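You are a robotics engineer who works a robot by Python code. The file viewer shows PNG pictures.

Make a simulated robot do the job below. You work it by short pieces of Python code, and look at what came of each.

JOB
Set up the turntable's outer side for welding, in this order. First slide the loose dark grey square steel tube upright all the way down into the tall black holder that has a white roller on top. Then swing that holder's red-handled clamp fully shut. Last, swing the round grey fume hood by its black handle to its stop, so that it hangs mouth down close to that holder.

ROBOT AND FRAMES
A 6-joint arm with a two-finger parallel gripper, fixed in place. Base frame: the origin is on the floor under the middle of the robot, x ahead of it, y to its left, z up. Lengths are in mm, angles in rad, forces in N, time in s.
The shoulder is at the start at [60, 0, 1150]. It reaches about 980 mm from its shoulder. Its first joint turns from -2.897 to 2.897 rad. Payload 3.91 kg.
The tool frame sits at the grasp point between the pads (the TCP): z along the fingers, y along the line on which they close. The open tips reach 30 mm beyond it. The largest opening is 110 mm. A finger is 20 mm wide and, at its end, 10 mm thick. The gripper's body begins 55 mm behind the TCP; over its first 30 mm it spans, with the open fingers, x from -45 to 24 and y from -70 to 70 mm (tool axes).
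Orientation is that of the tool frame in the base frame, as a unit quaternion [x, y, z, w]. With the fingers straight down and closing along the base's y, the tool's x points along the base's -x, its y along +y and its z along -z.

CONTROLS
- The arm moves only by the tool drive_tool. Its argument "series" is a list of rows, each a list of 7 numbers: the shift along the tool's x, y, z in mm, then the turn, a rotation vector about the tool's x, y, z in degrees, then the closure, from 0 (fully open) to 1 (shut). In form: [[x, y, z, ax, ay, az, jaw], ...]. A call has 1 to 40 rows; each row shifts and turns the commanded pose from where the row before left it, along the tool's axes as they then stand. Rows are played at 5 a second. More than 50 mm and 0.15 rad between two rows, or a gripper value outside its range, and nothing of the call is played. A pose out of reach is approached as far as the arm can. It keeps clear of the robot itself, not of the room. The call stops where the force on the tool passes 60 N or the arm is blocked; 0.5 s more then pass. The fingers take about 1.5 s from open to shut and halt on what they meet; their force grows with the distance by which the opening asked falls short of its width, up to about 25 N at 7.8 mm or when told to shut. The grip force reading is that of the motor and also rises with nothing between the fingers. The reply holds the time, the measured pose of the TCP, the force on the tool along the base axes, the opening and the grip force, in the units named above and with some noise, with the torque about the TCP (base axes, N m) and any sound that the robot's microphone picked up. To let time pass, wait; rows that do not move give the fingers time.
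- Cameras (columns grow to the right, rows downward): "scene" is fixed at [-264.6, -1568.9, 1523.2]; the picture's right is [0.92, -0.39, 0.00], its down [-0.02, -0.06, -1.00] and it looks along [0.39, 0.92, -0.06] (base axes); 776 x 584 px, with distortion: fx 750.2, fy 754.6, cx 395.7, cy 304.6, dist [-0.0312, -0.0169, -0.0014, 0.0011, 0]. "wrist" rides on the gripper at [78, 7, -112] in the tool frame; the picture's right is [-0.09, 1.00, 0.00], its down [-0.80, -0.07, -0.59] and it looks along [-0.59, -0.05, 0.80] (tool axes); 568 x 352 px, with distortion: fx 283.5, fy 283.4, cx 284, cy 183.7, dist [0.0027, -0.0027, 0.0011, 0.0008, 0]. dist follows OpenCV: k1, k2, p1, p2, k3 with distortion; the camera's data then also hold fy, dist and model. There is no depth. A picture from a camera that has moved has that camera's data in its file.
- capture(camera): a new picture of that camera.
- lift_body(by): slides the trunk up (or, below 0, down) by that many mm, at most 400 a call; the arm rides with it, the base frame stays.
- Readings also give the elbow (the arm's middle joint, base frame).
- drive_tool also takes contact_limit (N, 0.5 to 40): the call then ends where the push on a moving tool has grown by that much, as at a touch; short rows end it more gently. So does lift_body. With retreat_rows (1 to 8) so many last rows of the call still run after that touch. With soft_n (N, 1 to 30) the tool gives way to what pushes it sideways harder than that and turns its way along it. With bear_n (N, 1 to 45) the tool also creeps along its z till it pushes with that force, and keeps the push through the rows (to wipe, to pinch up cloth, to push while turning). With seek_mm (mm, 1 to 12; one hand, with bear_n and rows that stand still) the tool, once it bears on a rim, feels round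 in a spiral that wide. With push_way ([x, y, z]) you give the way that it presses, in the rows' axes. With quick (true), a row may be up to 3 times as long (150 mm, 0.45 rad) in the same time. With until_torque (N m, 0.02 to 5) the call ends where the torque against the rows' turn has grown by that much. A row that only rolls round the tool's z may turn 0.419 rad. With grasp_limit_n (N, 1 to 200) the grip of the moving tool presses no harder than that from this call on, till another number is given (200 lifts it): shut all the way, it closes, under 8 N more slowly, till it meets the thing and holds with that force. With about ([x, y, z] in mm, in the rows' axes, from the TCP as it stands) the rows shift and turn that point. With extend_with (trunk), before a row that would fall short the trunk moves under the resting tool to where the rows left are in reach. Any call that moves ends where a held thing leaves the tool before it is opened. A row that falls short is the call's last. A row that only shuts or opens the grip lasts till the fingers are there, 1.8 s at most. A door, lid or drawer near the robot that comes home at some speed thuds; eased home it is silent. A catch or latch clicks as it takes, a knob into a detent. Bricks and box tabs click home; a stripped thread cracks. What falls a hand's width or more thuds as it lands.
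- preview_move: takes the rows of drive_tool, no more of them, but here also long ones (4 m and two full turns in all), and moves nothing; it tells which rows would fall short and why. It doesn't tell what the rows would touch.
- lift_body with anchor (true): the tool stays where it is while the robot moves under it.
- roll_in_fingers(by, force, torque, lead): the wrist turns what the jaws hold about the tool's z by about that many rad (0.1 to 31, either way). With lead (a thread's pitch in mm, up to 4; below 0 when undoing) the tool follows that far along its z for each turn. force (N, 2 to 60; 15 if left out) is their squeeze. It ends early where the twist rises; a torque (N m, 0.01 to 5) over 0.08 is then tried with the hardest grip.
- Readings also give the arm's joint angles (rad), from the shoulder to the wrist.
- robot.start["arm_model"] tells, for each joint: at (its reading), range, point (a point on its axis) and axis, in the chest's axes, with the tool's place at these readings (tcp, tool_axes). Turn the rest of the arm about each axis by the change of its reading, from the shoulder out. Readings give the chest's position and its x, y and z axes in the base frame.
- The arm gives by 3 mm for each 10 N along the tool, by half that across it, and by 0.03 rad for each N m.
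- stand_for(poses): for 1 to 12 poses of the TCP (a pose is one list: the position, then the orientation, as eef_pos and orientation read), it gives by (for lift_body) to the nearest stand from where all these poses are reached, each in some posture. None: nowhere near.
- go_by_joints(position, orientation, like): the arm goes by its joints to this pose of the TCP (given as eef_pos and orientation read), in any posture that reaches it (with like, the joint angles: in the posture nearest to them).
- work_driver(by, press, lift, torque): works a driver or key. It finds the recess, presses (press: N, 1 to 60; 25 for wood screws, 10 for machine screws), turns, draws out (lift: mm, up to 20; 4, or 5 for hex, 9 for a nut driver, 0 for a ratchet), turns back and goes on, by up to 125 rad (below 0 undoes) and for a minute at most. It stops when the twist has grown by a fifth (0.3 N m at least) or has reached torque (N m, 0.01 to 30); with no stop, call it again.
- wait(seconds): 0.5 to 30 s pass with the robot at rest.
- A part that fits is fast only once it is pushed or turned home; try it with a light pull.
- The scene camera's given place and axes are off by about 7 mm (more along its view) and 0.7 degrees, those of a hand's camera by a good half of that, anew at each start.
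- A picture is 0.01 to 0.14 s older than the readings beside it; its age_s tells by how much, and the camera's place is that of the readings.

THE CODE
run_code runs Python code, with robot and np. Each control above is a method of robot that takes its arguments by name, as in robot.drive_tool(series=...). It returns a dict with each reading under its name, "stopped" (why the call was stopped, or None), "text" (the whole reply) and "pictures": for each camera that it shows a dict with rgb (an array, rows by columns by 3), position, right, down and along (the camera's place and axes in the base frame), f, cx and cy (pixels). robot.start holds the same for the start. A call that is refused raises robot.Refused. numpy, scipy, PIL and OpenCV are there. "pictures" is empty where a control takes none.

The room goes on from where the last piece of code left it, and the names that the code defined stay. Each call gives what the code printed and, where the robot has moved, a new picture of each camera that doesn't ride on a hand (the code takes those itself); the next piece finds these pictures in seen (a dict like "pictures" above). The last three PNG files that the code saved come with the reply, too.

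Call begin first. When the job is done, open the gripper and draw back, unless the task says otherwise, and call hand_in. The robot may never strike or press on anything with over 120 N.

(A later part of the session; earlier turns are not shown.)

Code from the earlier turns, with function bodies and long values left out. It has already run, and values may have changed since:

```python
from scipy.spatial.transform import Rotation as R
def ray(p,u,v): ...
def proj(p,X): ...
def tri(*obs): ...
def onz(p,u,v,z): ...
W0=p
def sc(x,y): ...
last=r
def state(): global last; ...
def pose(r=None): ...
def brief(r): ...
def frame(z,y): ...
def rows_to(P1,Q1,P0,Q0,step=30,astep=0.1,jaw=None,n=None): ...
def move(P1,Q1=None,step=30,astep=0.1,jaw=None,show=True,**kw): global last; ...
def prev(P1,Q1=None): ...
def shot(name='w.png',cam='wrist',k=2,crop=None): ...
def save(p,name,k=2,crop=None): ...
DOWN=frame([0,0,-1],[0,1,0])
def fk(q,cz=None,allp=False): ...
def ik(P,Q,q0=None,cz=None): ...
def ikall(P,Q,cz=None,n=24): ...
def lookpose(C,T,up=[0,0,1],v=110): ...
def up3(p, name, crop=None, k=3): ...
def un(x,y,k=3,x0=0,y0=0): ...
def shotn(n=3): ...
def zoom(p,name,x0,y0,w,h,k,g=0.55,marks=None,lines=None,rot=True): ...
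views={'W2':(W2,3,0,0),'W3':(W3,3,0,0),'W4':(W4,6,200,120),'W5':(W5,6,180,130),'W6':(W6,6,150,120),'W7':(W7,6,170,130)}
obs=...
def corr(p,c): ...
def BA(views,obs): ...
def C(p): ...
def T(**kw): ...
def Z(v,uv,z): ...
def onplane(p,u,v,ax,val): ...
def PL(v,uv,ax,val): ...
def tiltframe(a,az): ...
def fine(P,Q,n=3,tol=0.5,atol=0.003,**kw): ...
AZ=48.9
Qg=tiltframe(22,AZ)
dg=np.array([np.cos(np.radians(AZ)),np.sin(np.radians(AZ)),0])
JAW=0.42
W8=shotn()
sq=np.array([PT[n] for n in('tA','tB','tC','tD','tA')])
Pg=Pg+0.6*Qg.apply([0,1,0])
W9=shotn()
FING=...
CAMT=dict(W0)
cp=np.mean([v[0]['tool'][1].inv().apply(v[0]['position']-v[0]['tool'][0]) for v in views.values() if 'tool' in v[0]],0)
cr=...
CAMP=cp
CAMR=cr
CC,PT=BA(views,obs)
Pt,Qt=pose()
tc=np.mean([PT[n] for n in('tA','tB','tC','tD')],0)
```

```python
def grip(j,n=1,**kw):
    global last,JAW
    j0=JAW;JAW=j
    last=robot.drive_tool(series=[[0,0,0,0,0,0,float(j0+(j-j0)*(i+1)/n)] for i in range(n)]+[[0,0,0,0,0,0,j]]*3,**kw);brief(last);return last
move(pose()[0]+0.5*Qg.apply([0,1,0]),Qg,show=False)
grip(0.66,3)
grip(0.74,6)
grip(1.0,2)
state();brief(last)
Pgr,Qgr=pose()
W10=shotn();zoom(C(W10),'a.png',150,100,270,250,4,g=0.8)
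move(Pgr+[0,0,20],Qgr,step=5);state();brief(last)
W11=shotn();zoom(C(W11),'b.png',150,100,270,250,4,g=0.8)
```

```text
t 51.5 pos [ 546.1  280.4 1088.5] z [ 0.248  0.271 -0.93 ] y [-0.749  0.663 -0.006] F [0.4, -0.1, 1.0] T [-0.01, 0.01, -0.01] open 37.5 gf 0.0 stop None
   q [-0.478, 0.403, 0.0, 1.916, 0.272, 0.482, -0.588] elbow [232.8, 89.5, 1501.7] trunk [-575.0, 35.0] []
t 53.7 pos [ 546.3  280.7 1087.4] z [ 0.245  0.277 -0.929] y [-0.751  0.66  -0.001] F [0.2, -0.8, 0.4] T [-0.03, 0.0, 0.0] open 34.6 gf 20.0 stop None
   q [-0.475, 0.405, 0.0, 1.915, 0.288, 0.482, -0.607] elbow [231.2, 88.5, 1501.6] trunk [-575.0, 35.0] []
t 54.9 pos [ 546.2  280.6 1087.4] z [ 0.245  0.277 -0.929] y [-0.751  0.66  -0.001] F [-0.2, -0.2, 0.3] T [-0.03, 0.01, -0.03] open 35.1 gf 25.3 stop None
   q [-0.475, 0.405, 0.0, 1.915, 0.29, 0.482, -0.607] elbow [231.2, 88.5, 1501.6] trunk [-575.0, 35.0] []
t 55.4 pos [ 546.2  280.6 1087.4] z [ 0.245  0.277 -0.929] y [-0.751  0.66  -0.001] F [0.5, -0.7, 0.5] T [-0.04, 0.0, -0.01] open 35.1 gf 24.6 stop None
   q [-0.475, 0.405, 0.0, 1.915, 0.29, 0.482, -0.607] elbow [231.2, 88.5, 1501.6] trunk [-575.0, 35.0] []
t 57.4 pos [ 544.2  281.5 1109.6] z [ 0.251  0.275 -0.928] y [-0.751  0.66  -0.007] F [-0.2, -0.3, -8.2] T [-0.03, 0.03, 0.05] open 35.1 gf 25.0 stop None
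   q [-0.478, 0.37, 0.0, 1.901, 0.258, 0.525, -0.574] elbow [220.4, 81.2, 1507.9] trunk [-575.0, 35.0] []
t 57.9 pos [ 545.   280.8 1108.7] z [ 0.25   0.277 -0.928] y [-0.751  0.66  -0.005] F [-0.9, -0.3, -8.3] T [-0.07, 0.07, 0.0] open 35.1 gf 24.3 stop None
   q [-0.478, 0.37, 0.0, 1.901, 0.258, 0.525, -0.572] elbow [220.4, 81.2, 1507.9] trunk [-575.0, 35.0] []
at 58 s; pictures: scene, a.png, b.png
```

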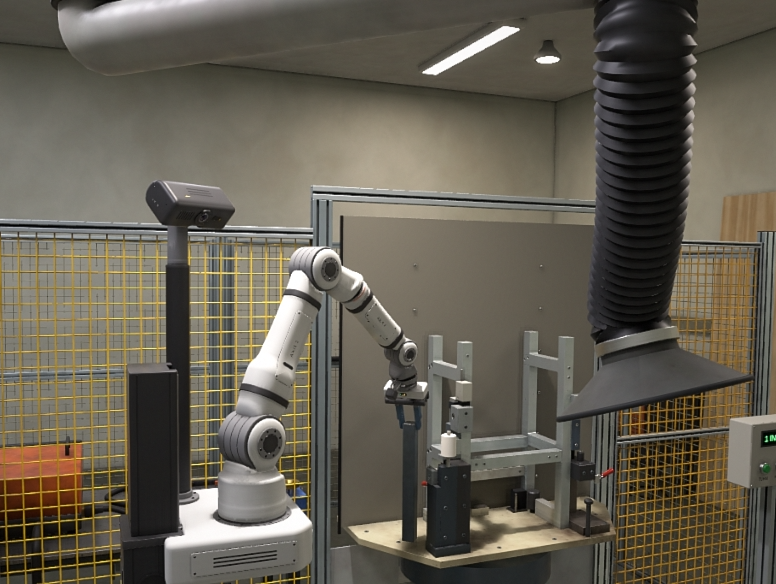

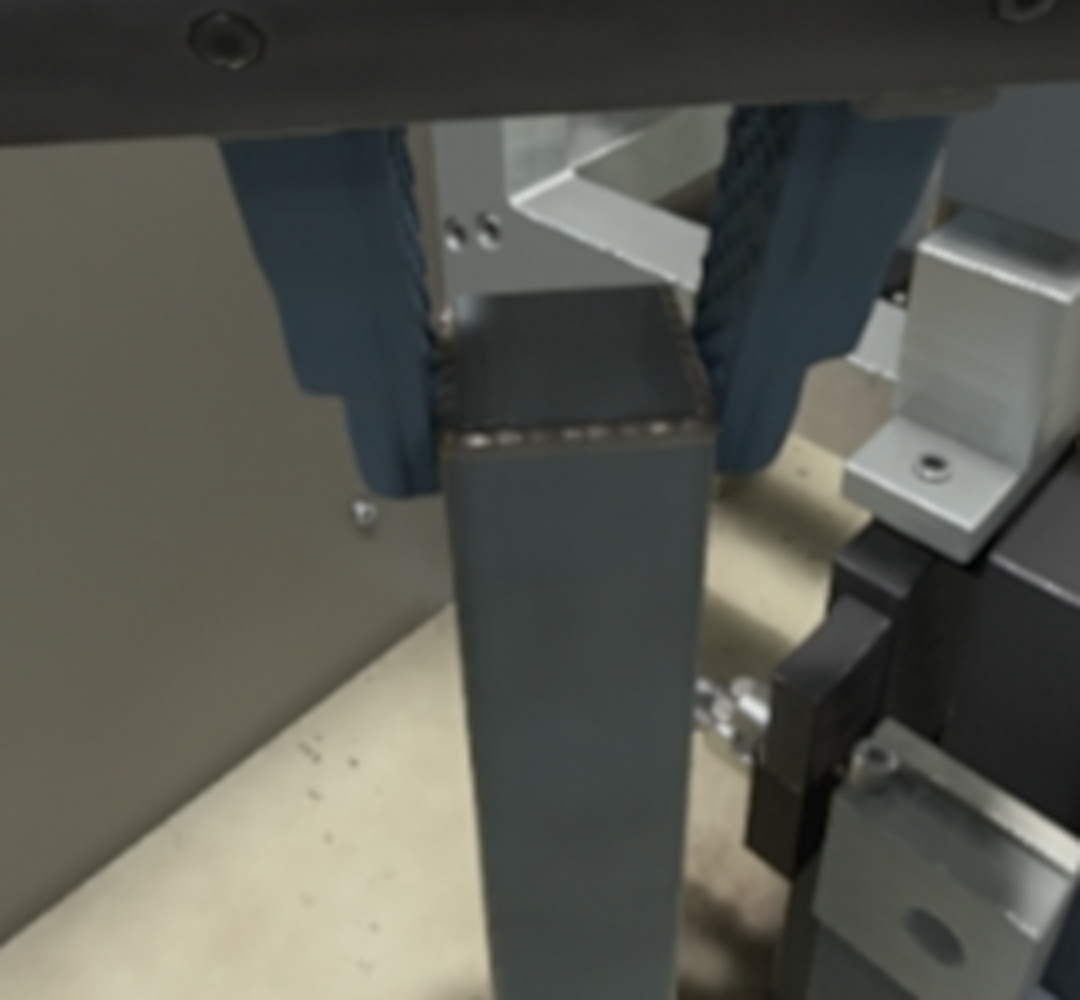

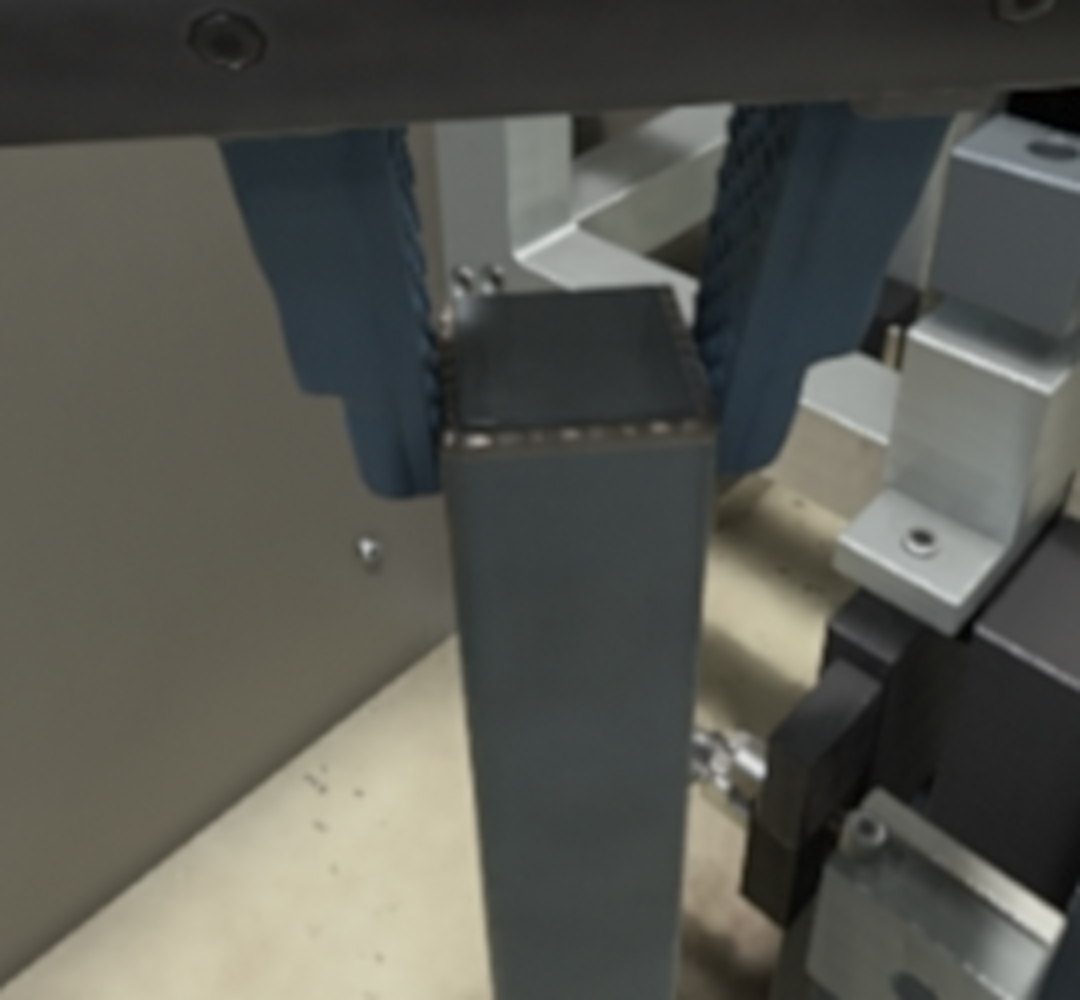

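```python
tcT=np.array([-1.5,0,16.0]);axT=Qgr.inv().apply([0,0,-1]);axT[1]=0;axT/=np.linalg.norm(axT);print(axT,np.degrees(np.arctan2(axT[0],axT[2])))
TILT=np.degrees(np.arctan2(axT[0],axT[2]))
def tube(r=None):
    P,Q=pose(r);top=P+Q.apply(tcT);return top.round(1),(top+320*Q.apply(axT)).round(1)
def tubepose(x,y,zb,az=-0.3):
    Q=tiltframe(TILT,az);return np.array([x,y,zb+320])-Q.apply(tcT),Q
P,Q=tubepose(551.5,286.2,1030,48.7)
move(P,Q,step=15);print(tube())
P,Q=tubepose(560,260,1030)
move(P,Q,step=8,astep=0.06);state();print(tube())
W12=shotn();zoom(C(W12),'a.png',150,100,270,252,4,g=0.8)
```

```text
[0.37004208 0.         0.929015  ] 21.71821229400527
t 62.1 pos [ 545.5  280.4 1363.8] z [ 0.241  0.273 -0.931] y [-0.749  0.662 -0.   ] F [0.1, -0.3, -7.6] T [-0.1, 0.11, 0.02] open 35.1 gf 25.1 stop None
   q [-0.475, 0.206, 0.0, 1.405, 0.143, 1.183, -0.405] elbow [163.2, 53.8, 1534.1] trunk [-575.0, 35.0] []
(array([ 550.3,  285.8, 1349.4]), array([ 549. ,  284.2, 1029.5]))
t 65.6 pos [ 553.5  259.  1363.7] z [ 0.371  0.006 -0.929] y [-0.001  1.     0.006] F [-0.9, -0.2, -7.6] T [0.0, 0.1, 0.0] open 35.1 gf 24.8 stop None
   q [-0.557, 0.206, 0.0, 1.407, -0.206, 1.204, 0.6] elbow [163.4, 64.9, 1534.4] trunk [-575.0, 35.0] []
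(array([ 561.1,  259.4, 1349.1]), array([ 561.5,  261.3, 1029.1]))
at 66 s; pictures: scene, a.png
```

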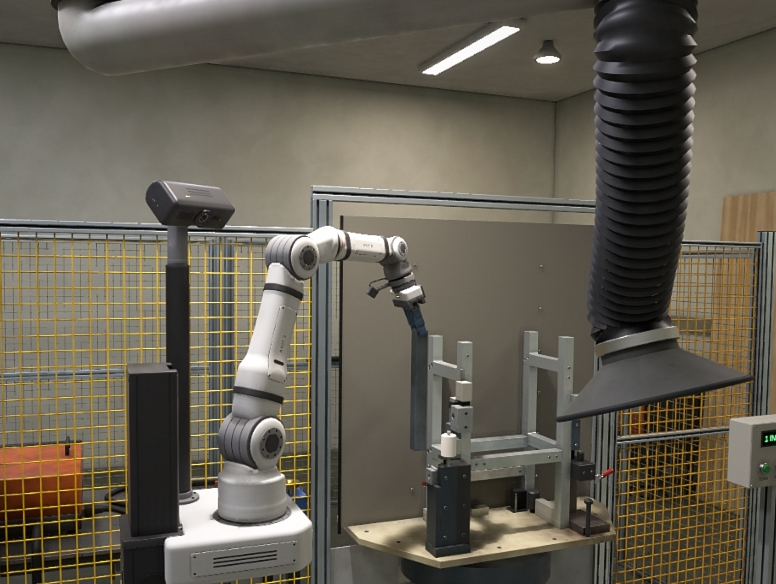

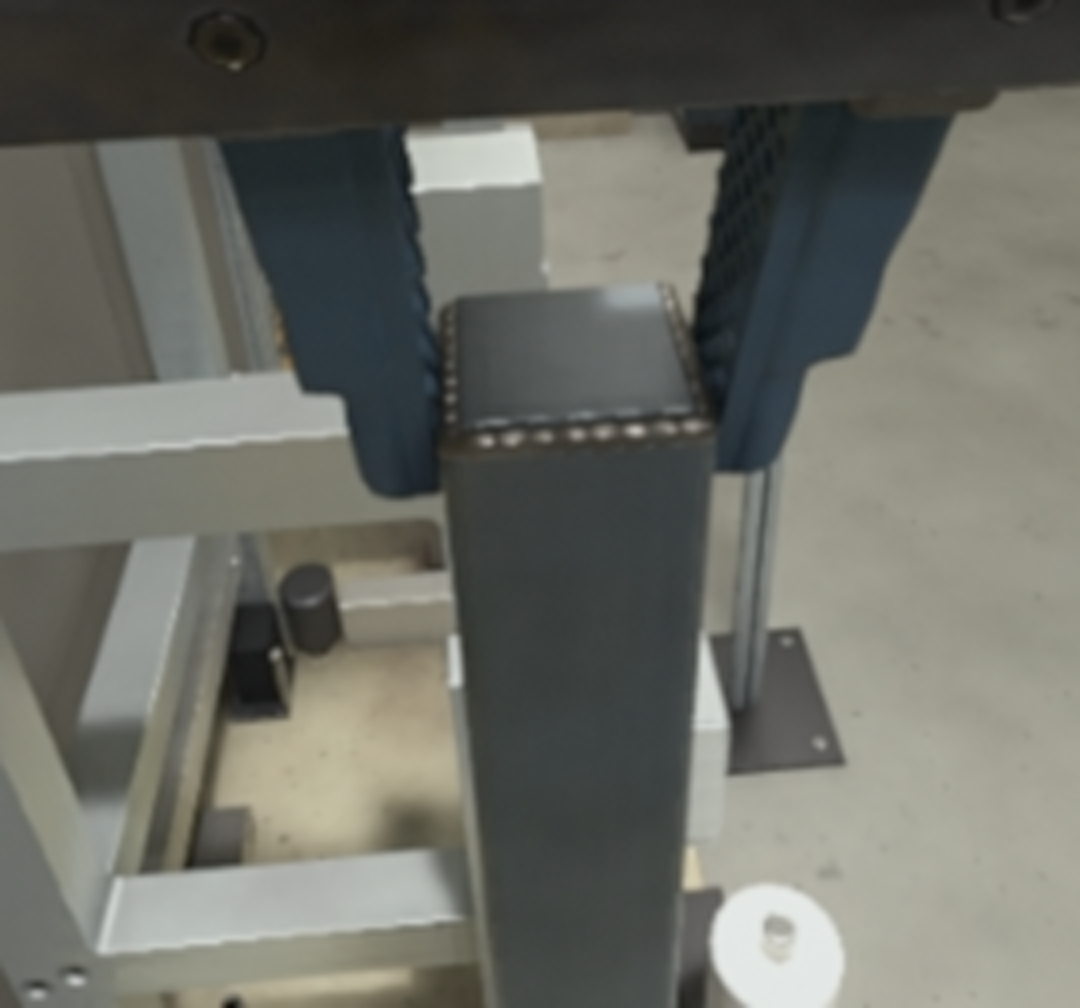

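```python
P,Q=tubepose(620.8,239,1020)
move(P,Q,step=6,contact_limit=3,show=False);state();brief(last);print(tube())
P,Q=tubepose(620.8,235,1012)
fine(P,Q,step=3,n=4);print(tube())
def sshot(n=3):
    ps=[robot.capture(camera='scene')['pictures']['scene'] for i in range(n)]
    p=dict(ps[-1]);p['f32']=np.mean([q['rgb'].astype(np.float32) for q in ps],0);p['rgb']=p['f32'].round().astype(np.uint8);return p
S1=sshot();zoom(S1,'s.png',400,320,100,180,7,g=0.7,rot=False)
W13=shotn();zoom(C(W13),'a.png',150,100,270,252,4,g=0.8)
```

```text
t 69.6 pos [ 612.1  239.6 1356.3] z [ 0.373 -0.001 -0.928] y [0.006 1.    0.001] F [0.0, 0.2, -8.8] T [0.0, 0.11, 0.02] open 35.1 gf 25.7 stop None
   q [-0.468, 0.319, 0.0, 1.276, -0.182, 1.208, 0.511] elbow [203.6, 71.3, 1517.7] trunk [-575.0, 35.0] []
(array([ 619.5,  239.6, 1342. ]), array([ 620.5,  239.9, 1022. ]))
t 74.4 pos [ 614.4  235.5 1345.6] z [ 0.369 -0.    -0.929] y [0.002 1.    0.   ] F [-0.8, 0.1, -7.7] T [0.04, 0.07, 0.0] open 35.1 gf 25.1 stop None
   q [-0.457, 0.318, 0.0, 1.304, -0.18, 1.182, 0.501] elbow [202.2, 71.3, 1516.9] trunk [-575.0, 35.0] []
(array([ 621.7,  235.5, 1331.3]), array([ 621.5,  235.6, 1011.3]))
at 74 s; pictures: scene, s.png, a.png
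```

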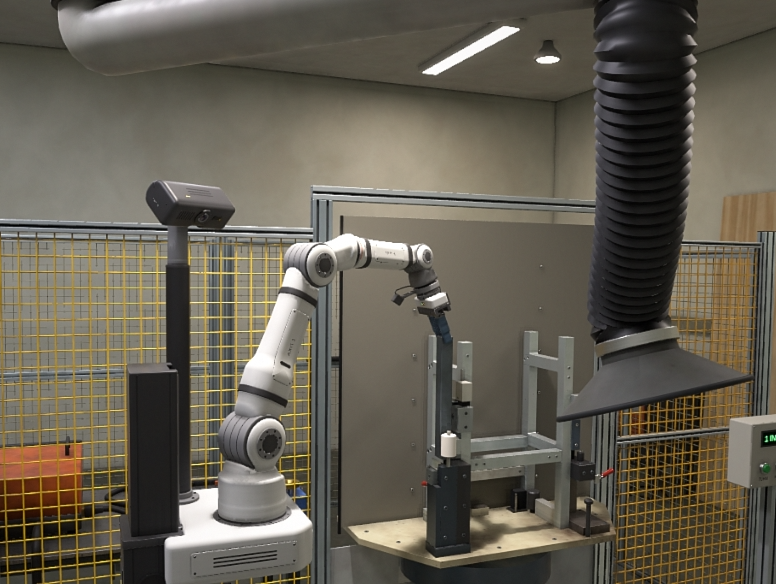

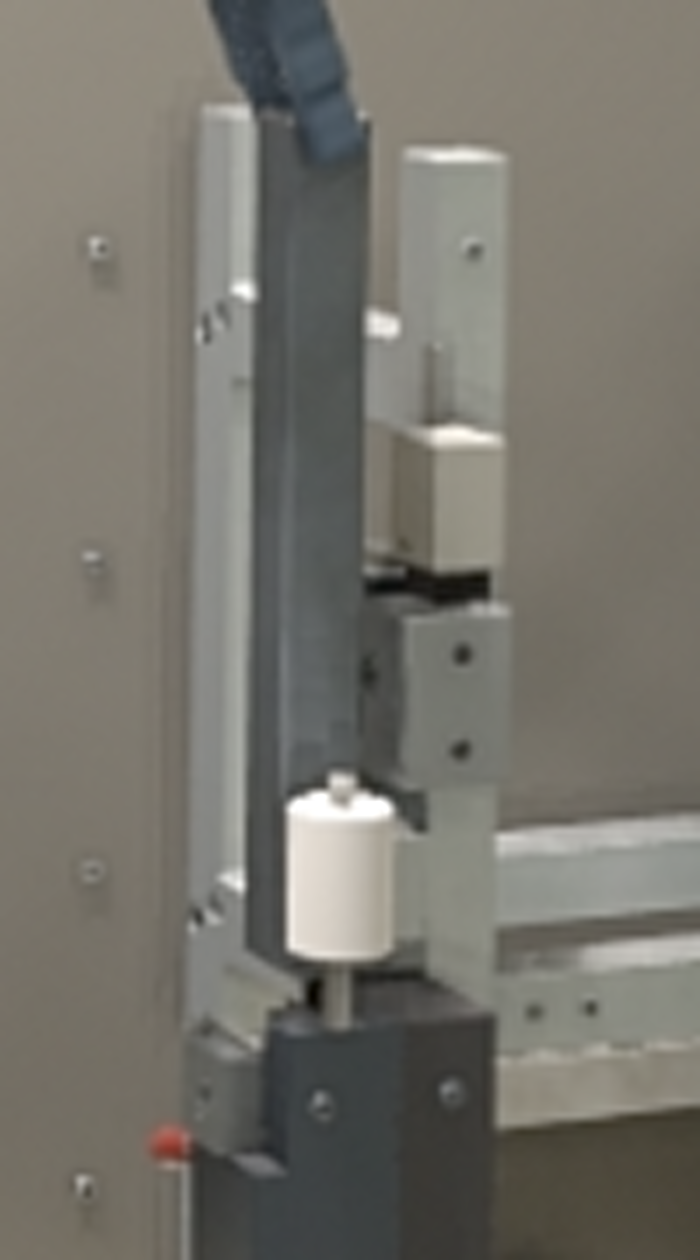

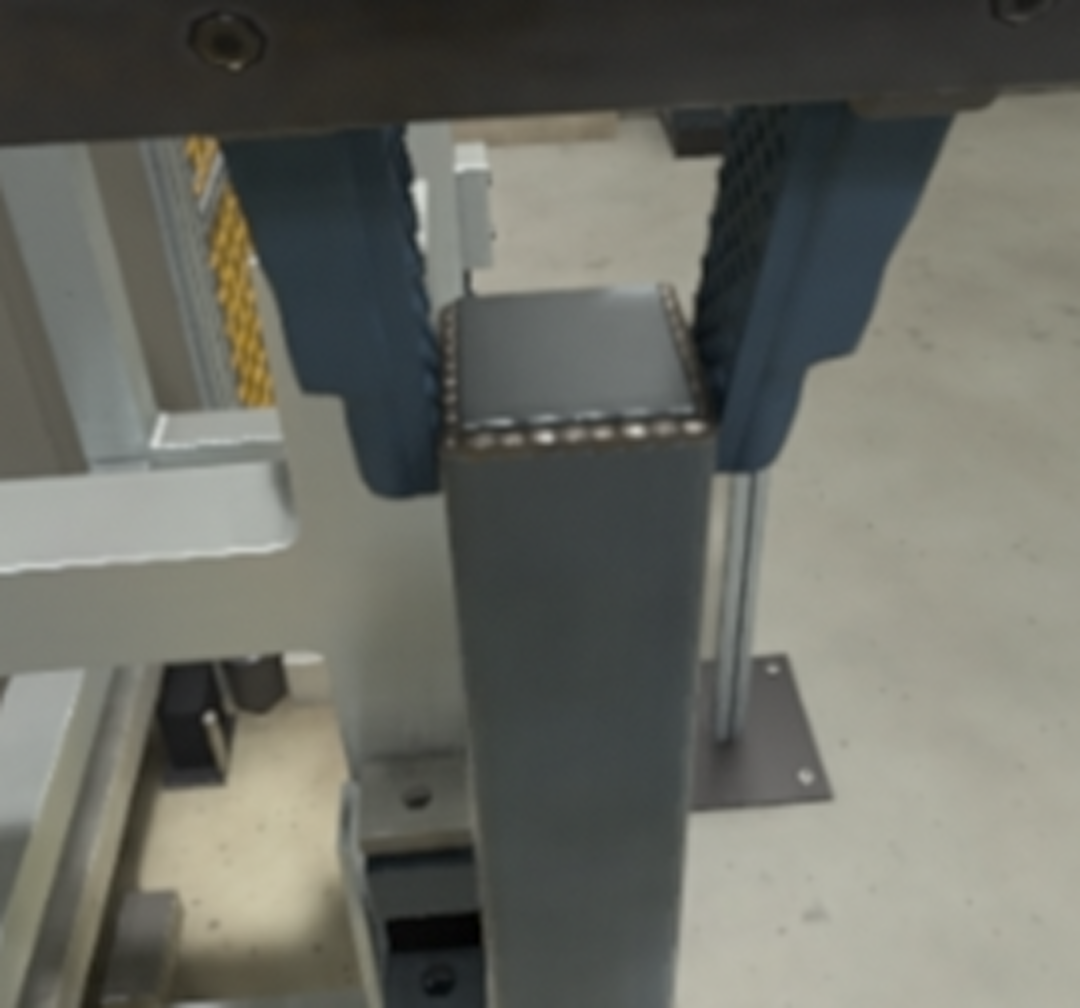

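```python
P,Q=tubepose(620.8,235,960)
move(P,Q,step=2.5,contact_limit=3);state();brief(last);print(tube())
S2=sshot();zoom(S2,'s.png',400,320,100,180,6,g=0.7,rot=False)
```

```text
t 76.8 pos [ 616.   235.4 1327.2] z [ 0.368 -0.004 -0.93 ] y [0.012 1.    0.   ] F [-0.4, 0.0, -7.8] T [0.0, 0.05, 0.0] open 35.1 gf 24.8 stop stopped in row 10: the force on the tool changed by as much as was asked; the commanded pose now lies on the row's line, as far along as the tool got
   q [-0.457, 0.321, 0.0, 1.349, -0.185, 1.138, 0.518] elbow [204.8, 69.7, 1518.4] trunk [-575.0, 35.0] []
t 77.3 pos [ 615.8  235.  1327.3] z [ 0.369 -0.004 -0.929] y [ 0.01  1.   -0.  ] F [0.0, 0.4, -7.7] T [-0.02, 0.05, 0.01] open 35.1 gf 24.8 stop None
   q [-0.457, 0.319, 0.0, 1.351, -0.185, 1.136, 0.518] elbow [206.7, 72.1, 1518.0] trunk [-575.0, 35.0] []
(array([ 623.1,  234.9, 1313. ]), array([622.9, 234.9, 993. ]))
at 77 s; pictures: scene, s.png
```

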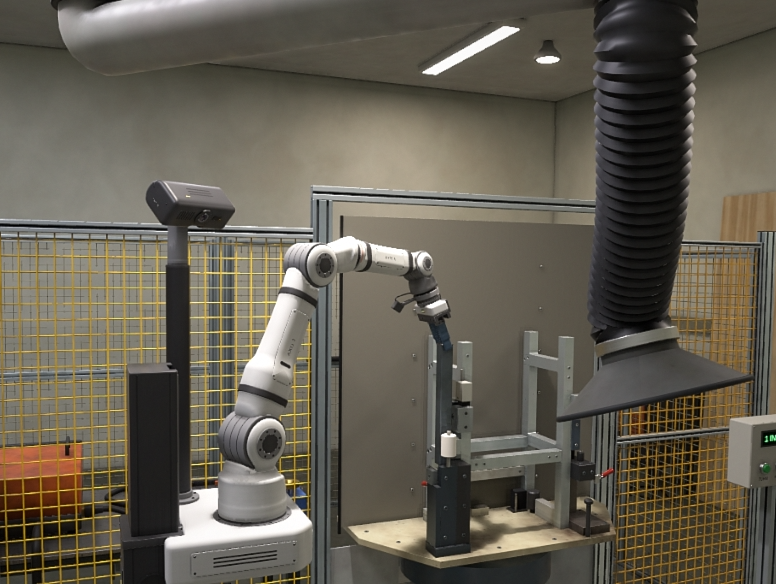

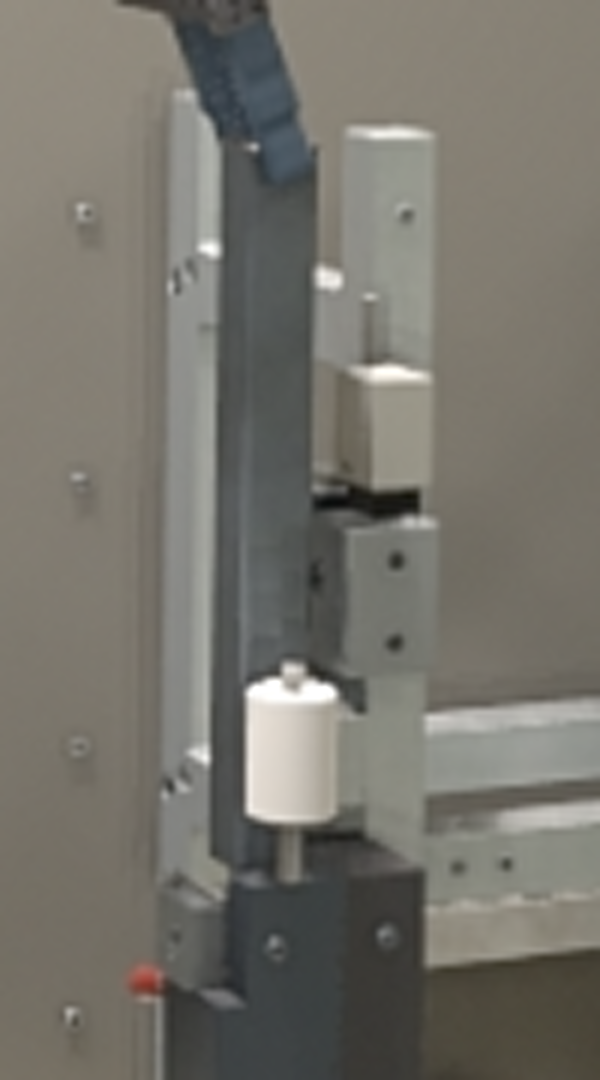

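```python
P,Q=tubepose(619.8,235,997)
move(P,Q,step=2,show=False);state();brief(last);print(tube())
P0,Q0=pose()
move(P0+[0,0,-30],Q0,step=2,contact_limit=3);state();brief(last);print(tube())
```

```text
t 78.8 pos [ 610.6  234.4 1332.1] z [ 0.373 -0.006 -0.928] y [ 0.003  1.    -0.006] F [0.2, -0.6, -7.8] T [-0.04, 0.06, 0.04] open 35.1 gf 25.0 stop None
   q [-0.461, 0.307, 0.0, 1.358, -0.19, 1.14, 0.515] elbow [199.5, 68.5, 1521.4] trunk [-575.0, 35.0] []
(array([ 618. ,  234.3, 1317.8]), array([619. , 232.5, 997.8]))
t 82.3 pos [ 611.9  235.4 1300.7] z [ 0.373 -0.006 -0.928] y [ 0.003  1.    -0.006] F [-0.5, 0.0, -8.1] T [-0.01, 0.07, 0.0] open 35.1 gf 24.8 stop None
   q [-0.461, 0.312, 0.0, 1.433, -0.197, 1.059, 0.532] elbow [202.4, 72.3, 1519.7] trunk [-575.0, 35.0] []
t 82.8 pos [ 612.   235.3 1301.2] z [ 0.373 -0.006 -0.928] y [ 0.003  1.    -0.006] F [0.6, -0.1, -8.5] T [-0.02, 0.05, 0.0] open 35.1 gf 24.4 stop None
   q [-0.461, 0.312, 0.0, 1.433, -0.197, 1.061, 0.531] elbow [202.4, 72.3, 1519.7] trunk [-575.0, 35.0] []
(array([ 619.4,  235.2, 1286.9]), array([620.4, 233.4, 966.9]))
at 83 s; pictures: scene
```

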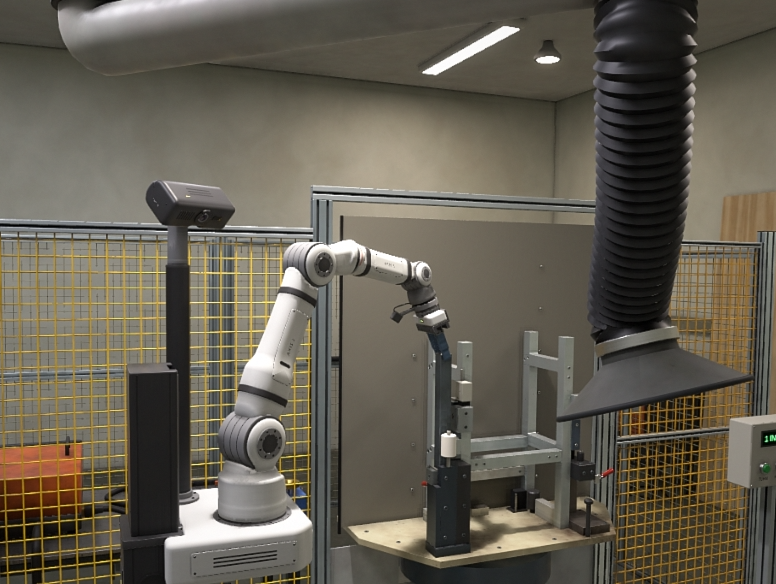

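```python
P0,Q0=pose()
move(P0+[0,-0.5,-140],Q0,step=4,contact_limit=4);state();brief(last);print(tube())
S3=sshot();zoom(S3,'s.png',380,320,120,180,6,g=0.7,rot=False)
W14=shotn();zoom(C(W14),'a.png',150,100,270,252,4,g=0.8)
```

```text
t 90.5 pos [ 609.5  234.6 1162.7] z [ 0.373 -0.005 -0.928] y [ 0.005  1.    -0.003] F [0.1, 0.7, -8.8] T [-0.02, 0.06, 0.01] open 35.1 gf 24.9 stop None
   q [-0.461, 0.396, 0.0, 1.696, -0.258, 0.723, 0.632] elbow [228.2, 80.7, 1503.1] trunk [-575.0, 35.0] []
t 91.0 pos [ 609.8  234.5 1162.6] z [ 0.373 -0.005 -0.928] y [ 0.005  1.    -0.003] F [0.1, 0.8, -8.5] T [-0.03, 0.08, 0.04] open 35.1 gf 25.2 stop None
   q [-0.461, 0.396, 0.0, 1.696, -0.26, 0.723, 0.632] elbow [228.2, 80.7, 1503.1] trunk [-575.0, 35.0] []
(array([ 617.2,  234.4, 1148.3]), array([618.2, 233.4, 828.3]))
at 91 s; pictures: scene, s.png, a.png
```

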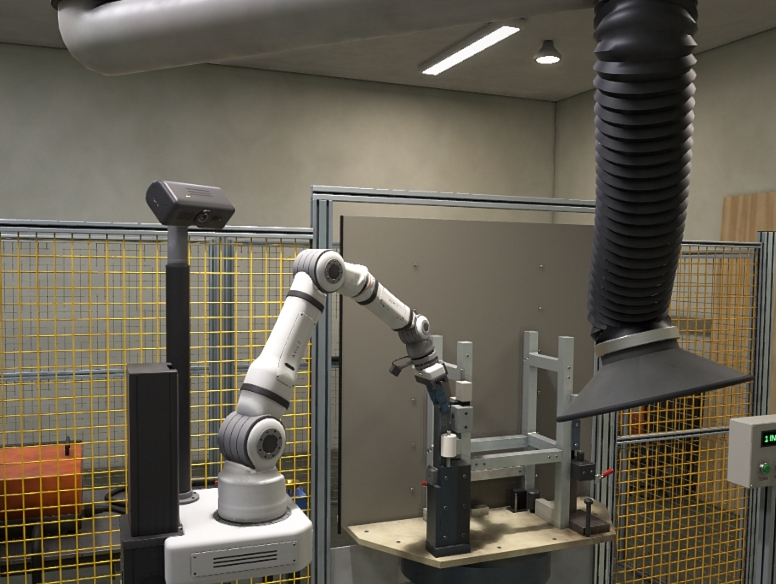

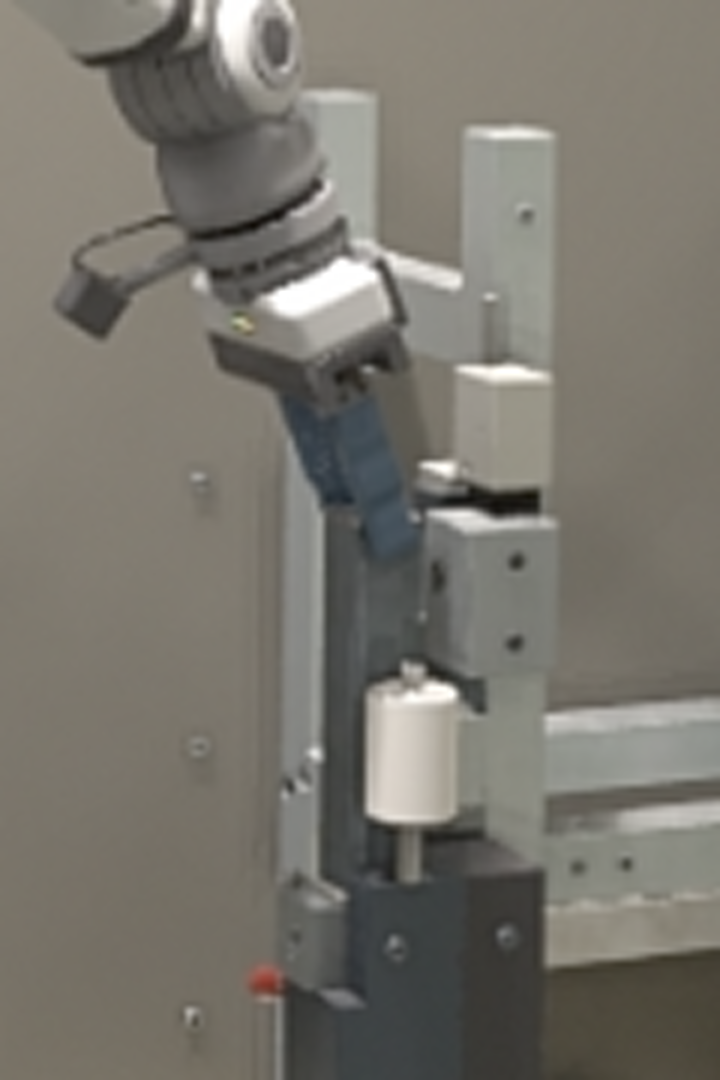

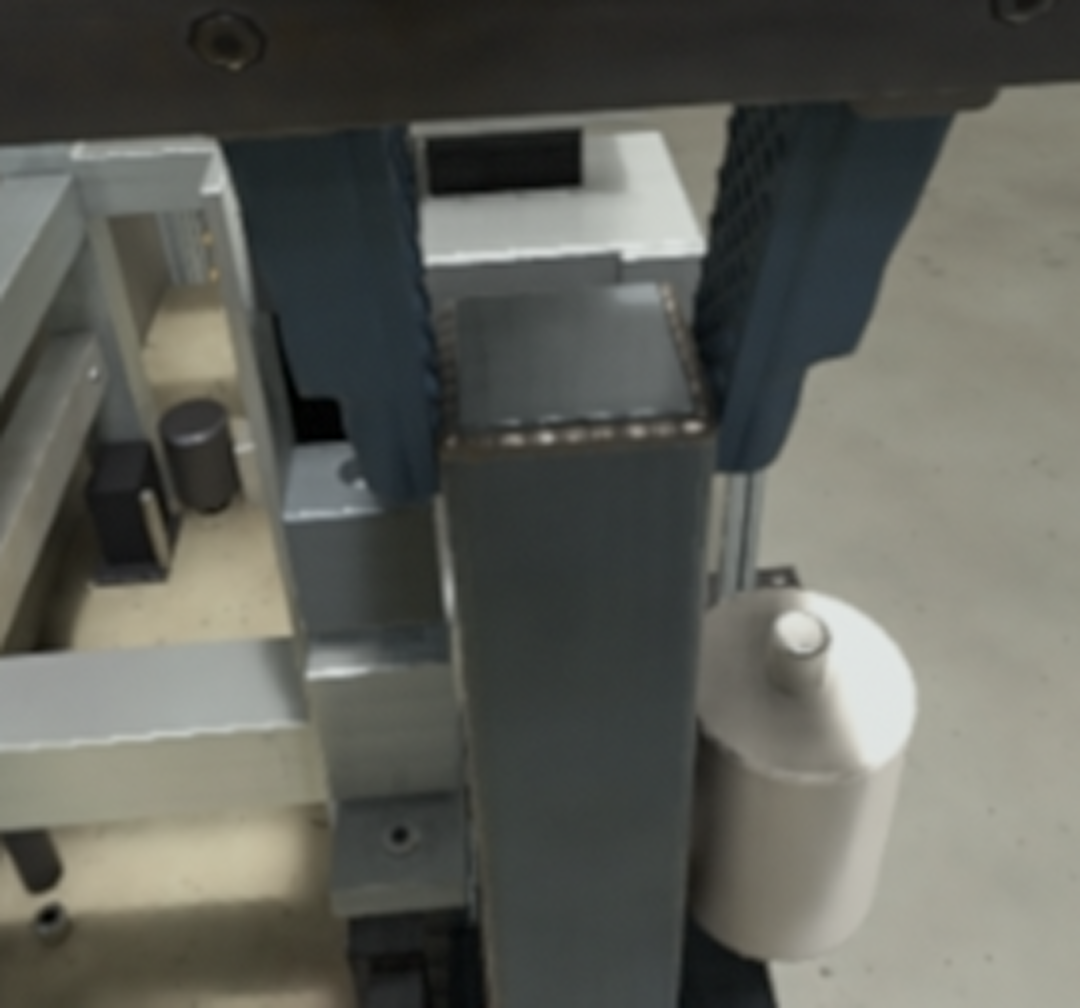

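```python
P0,Q0=pose()
move(P0+[1.5,0,-38],Q0,step=4,contact_limit=4);state();print(tube())
P0,Q0=pose()
move(P0+[0,0,-24],Q0,step=1.2,contact_limit=6);state();brief(last);print(tube())
S3=sshot();zoom(S3,'s.png',400,370,90,120,8,g=0.7,rot=False)
W14=shotn();zoom(C(W14),'a.png',150,100,270,252,4,g=0.8)
```

```text
t 93.5 pos [ 611.4  235.7 1123.6] z [ 0.373 -0.005 -0.928] y [ 0.005  1.    -0.003] F [0.0, -0.1, -7.6] T [0.02, 0.06, -0.02] open 35.1 gf 25.1 stop None
   q [-0.461, 0.442, 0.0, 1.74, -0.288, 0.637, 0.668] elbow [242.3, 89.4, 1495.6] trunk [-575.0, 35.0] []
(array([ 618.8,  235.4, 1108.9]), array([619.8, 234.4, 788.9]))
t 97.0 pos [ 614.   234.5 1113.4] z [ 0.369 -0.002 -0.929] y [ 0.002  1.    -0.002] F [-0.5, -0.7, -7.3] T [-0.03, 0.17, -0.01] open 35.1 gf 25.0 stop stopped in row 12: the force on the tool changed by as much as was asked; the commanded pose now lies on the row's line, as far along as the tool got
   q [-0.459, 0.457, 0.0, 1.747, -0.295, 0.618, 0.675] elbow [249.3, 92.9, 1491.4] trunk [-575.0, 35.0] []
t 97.5 pos [ 614.2  234.5 1113.4] z [ 0.369 -0.003 -0.929] y [ 0.004  1.    -0.001] F [0.2, -0.3, -8.2] T [0.0, 0.13, 0.01] open 35.1 gf 24.5 stop None
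   q [-0.459, 0.457, 0.0, 1.747, -0.295, 0.616, 0.677] elbow [249.3, 92.9, 1491.4] trunk [-575.0, 35.0] []
(array([ 621.5,  234.5, 1099.1]), array([621.3, 234.1, 779.1]))
at 97 s; pictures: scene, s.png, a.png
```

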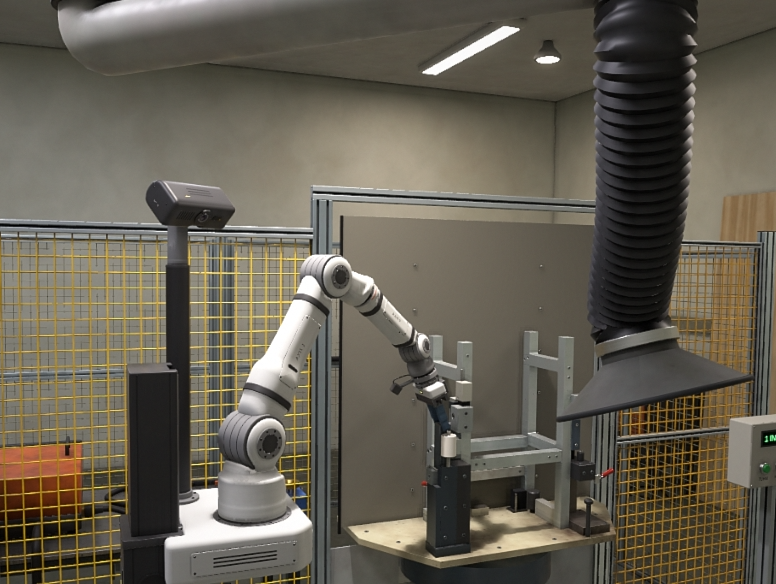

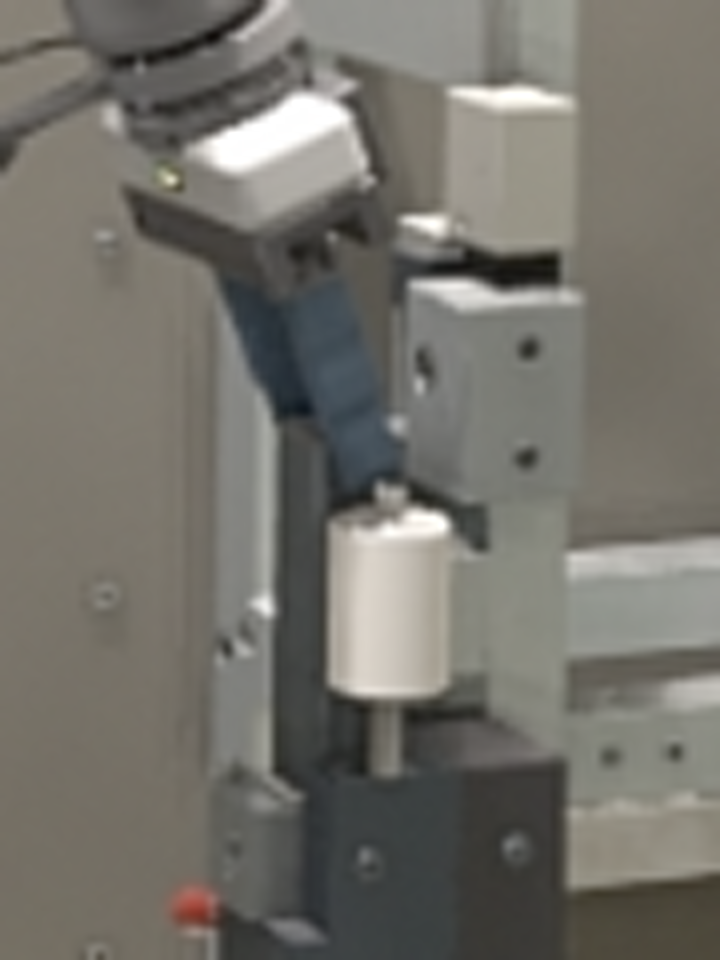

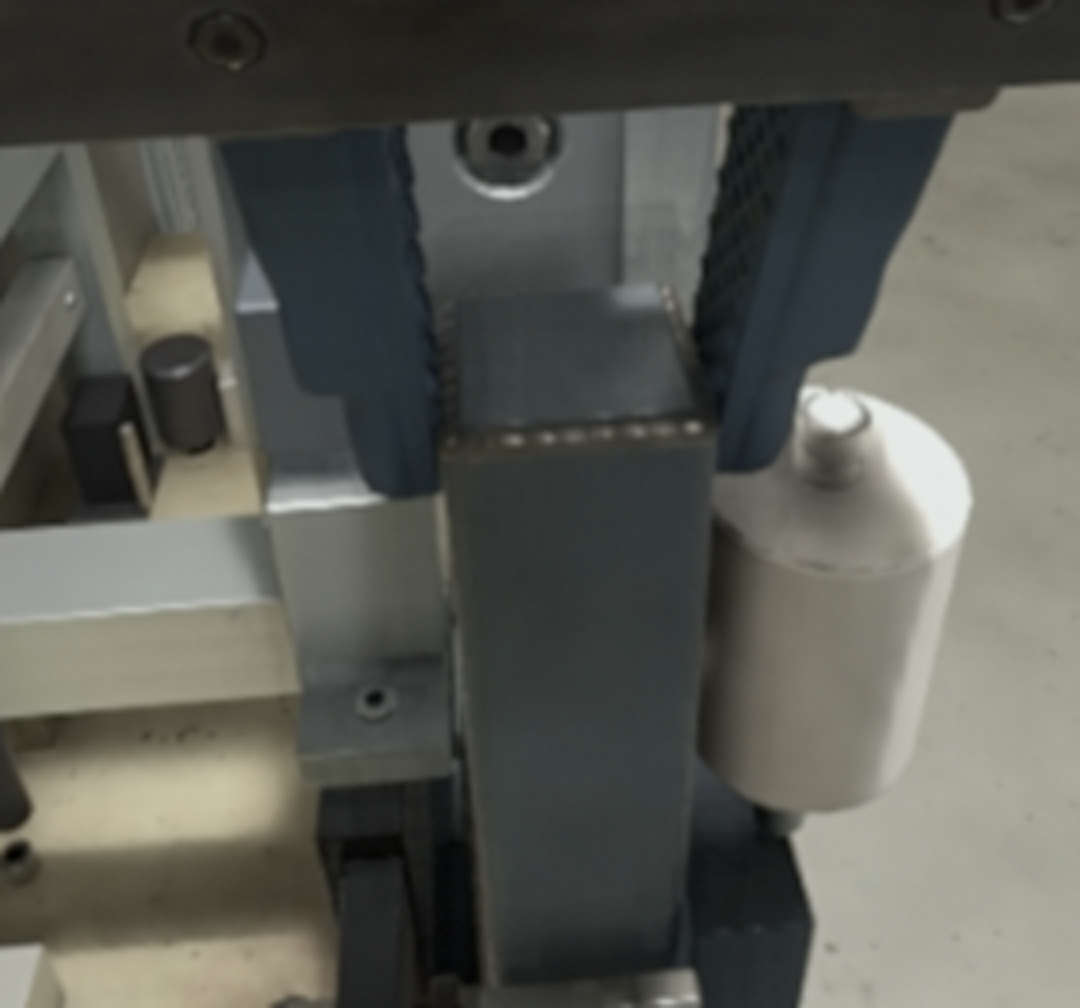

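```python
for i in range(5):
    P0,Q0=pose()
    move(P0+[0,0,-1.0],Q0,step=1,show=False);state();brief(last)
    if last['wrist_force'][2]>-1.5:break
print(tube())
```

```text
t 98.4 pos [ 614.   235.  1113.4] z [ 0.371 -0.007 -0.929] y [ 0.005  1.    -0.005] F [0.3, -0.7, -5.1] T [-0.07, 0.13, 0.01] open 35.1 gf 24.9 stop None
   q [-0.461, 0.457, 0.0, 1.747, -0.298, 0.618, 0.681] elbow [247.0, 96.9, 1492.7] trunk [-575.0, 35.0] []
t 99.6 pos [ 612.2  234.6 1114. ] z [ 0.373 -0.005 -0.928] y [ 0.007  1.    -0.003] F [0.5, -0.5, -2.4] T [-0.03, 0.04, 0.01] open 35.1 gf 25.0 stop None
   q [-0.461, 0.456, 0.0, 1.749, -0.3, 0.613, 0.681] elbow [250.6, 92.8, 1493.7] trunk [-575.0, 35.0] []
t 100.3 pos [ 612.3  234.5 1114. ] z [ 0.373 -0.005 -0.928] y [ 0.007  1.    -0.003] F [0.3, 0.1, 0.5] T [0.0, 0.11, 0.02] open 35.1 gf 24.9 stop None
   q [-0.459, 0.457, 0.0, 1.749, -0.298, 0.614, 0.679] elbow [248.6, 92.5, 1491.6] trunk [-575.0, 35.0] []
(array([ 619.7,  234.4, 1099.7]), array([620.7, 233.5, 779.7]))
at 100 s; pictures: scene
```

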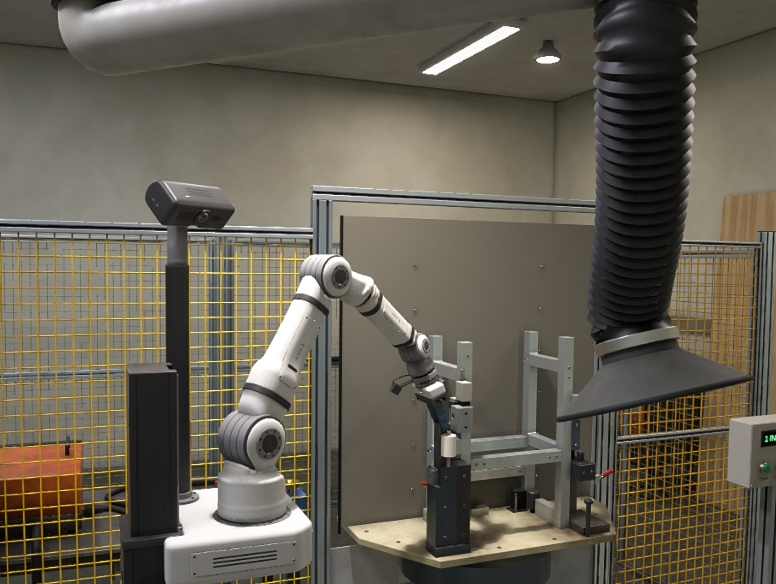

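```python
grip(0.62,4)
P0,Q0=pose()
move(P0+[-6,0,35],Q0,step=5,contact_limit=4)
JAW=0.0
move(P0+[-50,0,80],Q0,step=15);state()
W15=shotn();zoom(C(W15),'a.png',150,100,270,252,4,g=0.8)
P,Q=lookpose([400,330,1080],[622,320,915],[0,0,-1],v=110)
print(P,Q.as_matrix().round(2),ik(P,Q),ikall(P,Q),ikall(P,Q,cz=950))
```

```text
t 102.7 pos [ 611.8  235.1 1112.5] z [ 0.375 -0.006 -0.927] y [ 0.003  1.    -0.006] F [0.0, -0.5, 0.5] T [-0.01, 0.01, -0.02] open 41.9 gf 0.0 stop None
   q [-0.461, 0.454, 0.0, 1.751, -0.305, 0.613, 0.688] elbow [249.3, 92.4, 1496.2] trunk [-575.0, 35.0] []
t 104.9 pos [ 605.   235.4 1143.6] z [ 0.375 -0.006 -0.927] y [ 0.003  1.    -0.006] F [0.2, 0.5, 0.9] T [-0.02, 0.01, 0.01] open 41.9 gf 0.1 stop None
   q [-0.468, 0.405, 0.0, 1.735, -0.284, 0.677, 0.663] elbow [234.0, 87.6, 1502.9] trunk [-575.0, 35.0] []
t 106.4 pos [ 563.5  234.8 1193.2] z [ 0.371 -0.003 -0.929] y [ 0.004  1.    -0.001] F [-0.2, 0.3, 0.0] T [0.02, 0.02, 0.0] open 110.0 gf 0.0 stop None
   q [-0.504, 0.271, 0.0, 1.791, -0.267, 0.763, 0.672] elbow [186.9, 69.4, 1522.9] trunk [-575.0, 35.0] []
[ 525.42836712  324.21380614 1026.35540114] [[-0.85 -0.03  0.52]
 [-0.05  1.   -0.02]
 [-0.52 -0.05 -0.85]] (array([-0.743,  0.531,  0.   ,  1.97 , -1.048,  0.441,  1.624]), 0.0) [array([-0.743,  0.531,  0.   ,  1.97 , -1.048,  0.441,  1.624]), array([-0.742,  0.531,  0.   ,  1.971,  2.093, -0.441, -1.517])] [array([-0.743,  0.253,  0.   ,  1.767, -0.547,  0.791,  1.024]), array([-0.742,  0.253,  0.   ,  1.767,  2.595, -0.791, -2.117])]
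at 107 s; pictures: scene, a.png
```

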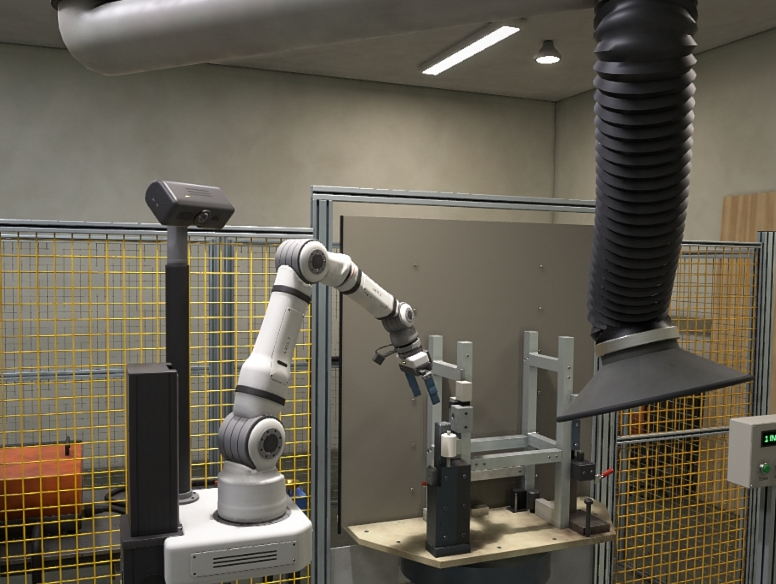

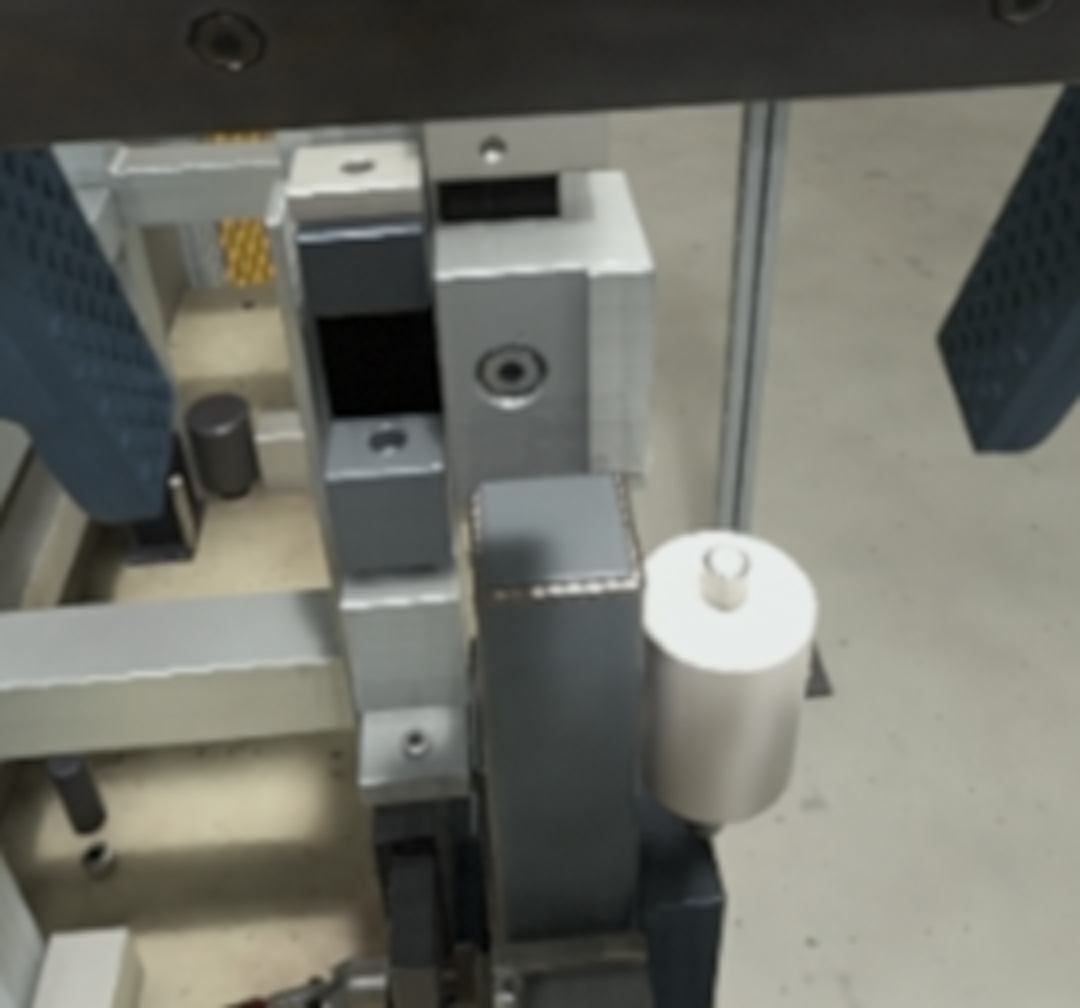

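```python
move([500,280,1180],tiltframe(25,5),show=False)
last=robot.lift_body(by=-200,anchor=True);brief(last)
P,Q=lookpose([410,320,1030],[622,315,915],[0,0,-1],v=110)
print(P,Q.as_matrix().round(2),ik(P,Q))
move(P,Q,step=20);state()
W16=shotn();zoom(C(W16),'a.png',0,0,568,352,2.5,g=0.8);zoom(C(W16),'b.png',210,180,150,130,8,g=0.7)
```

```text
t 111.3 pos [ 499.1  279.7 1181.4] z [ 0.419  0.035 -0.907] y [-0.084  0.996 -0.   ] F [0.5, -0.4, 0.2] T [-0.01, 0.0, -0.03] open 110.0 gf 0.0 stop None
   q [-0.656, 0.094, 0.0, 1.529, -0.251, 1.159, 0.63] elbow [119.3, 41.9, 1349.0] trunk [-375.0, 235.0] []
[541.8416308  316.75436034 994.6340769 ] [[-0.77 -0.04  0.64]
 [-0.07  1.   -0.01]
 [-0.64 -0.06 -0.77]] (array([-0.739,  0.279,  0.   ,  1.882, -0.855,  0.622,  1.297]), 0.0)
t 114.4 pos [544.5 317.2 992.9] z [ 0.64  -0.01  -0.768] y [-0.049  0.997 -0.054] F [-0.3, -0.2, -0.6] T [-0.01, 0.01, 0.01] open 110.0 gf 0.1 stop None
   q [-0.733, 0.281, 0.0, 1.885, -0.862, 0.611, 1.299] elbow [165.0, 97.9, 1328.6] trunk [-375.0, 235.0] []
at 115 s; pictures: scene, a.png, b.png
```

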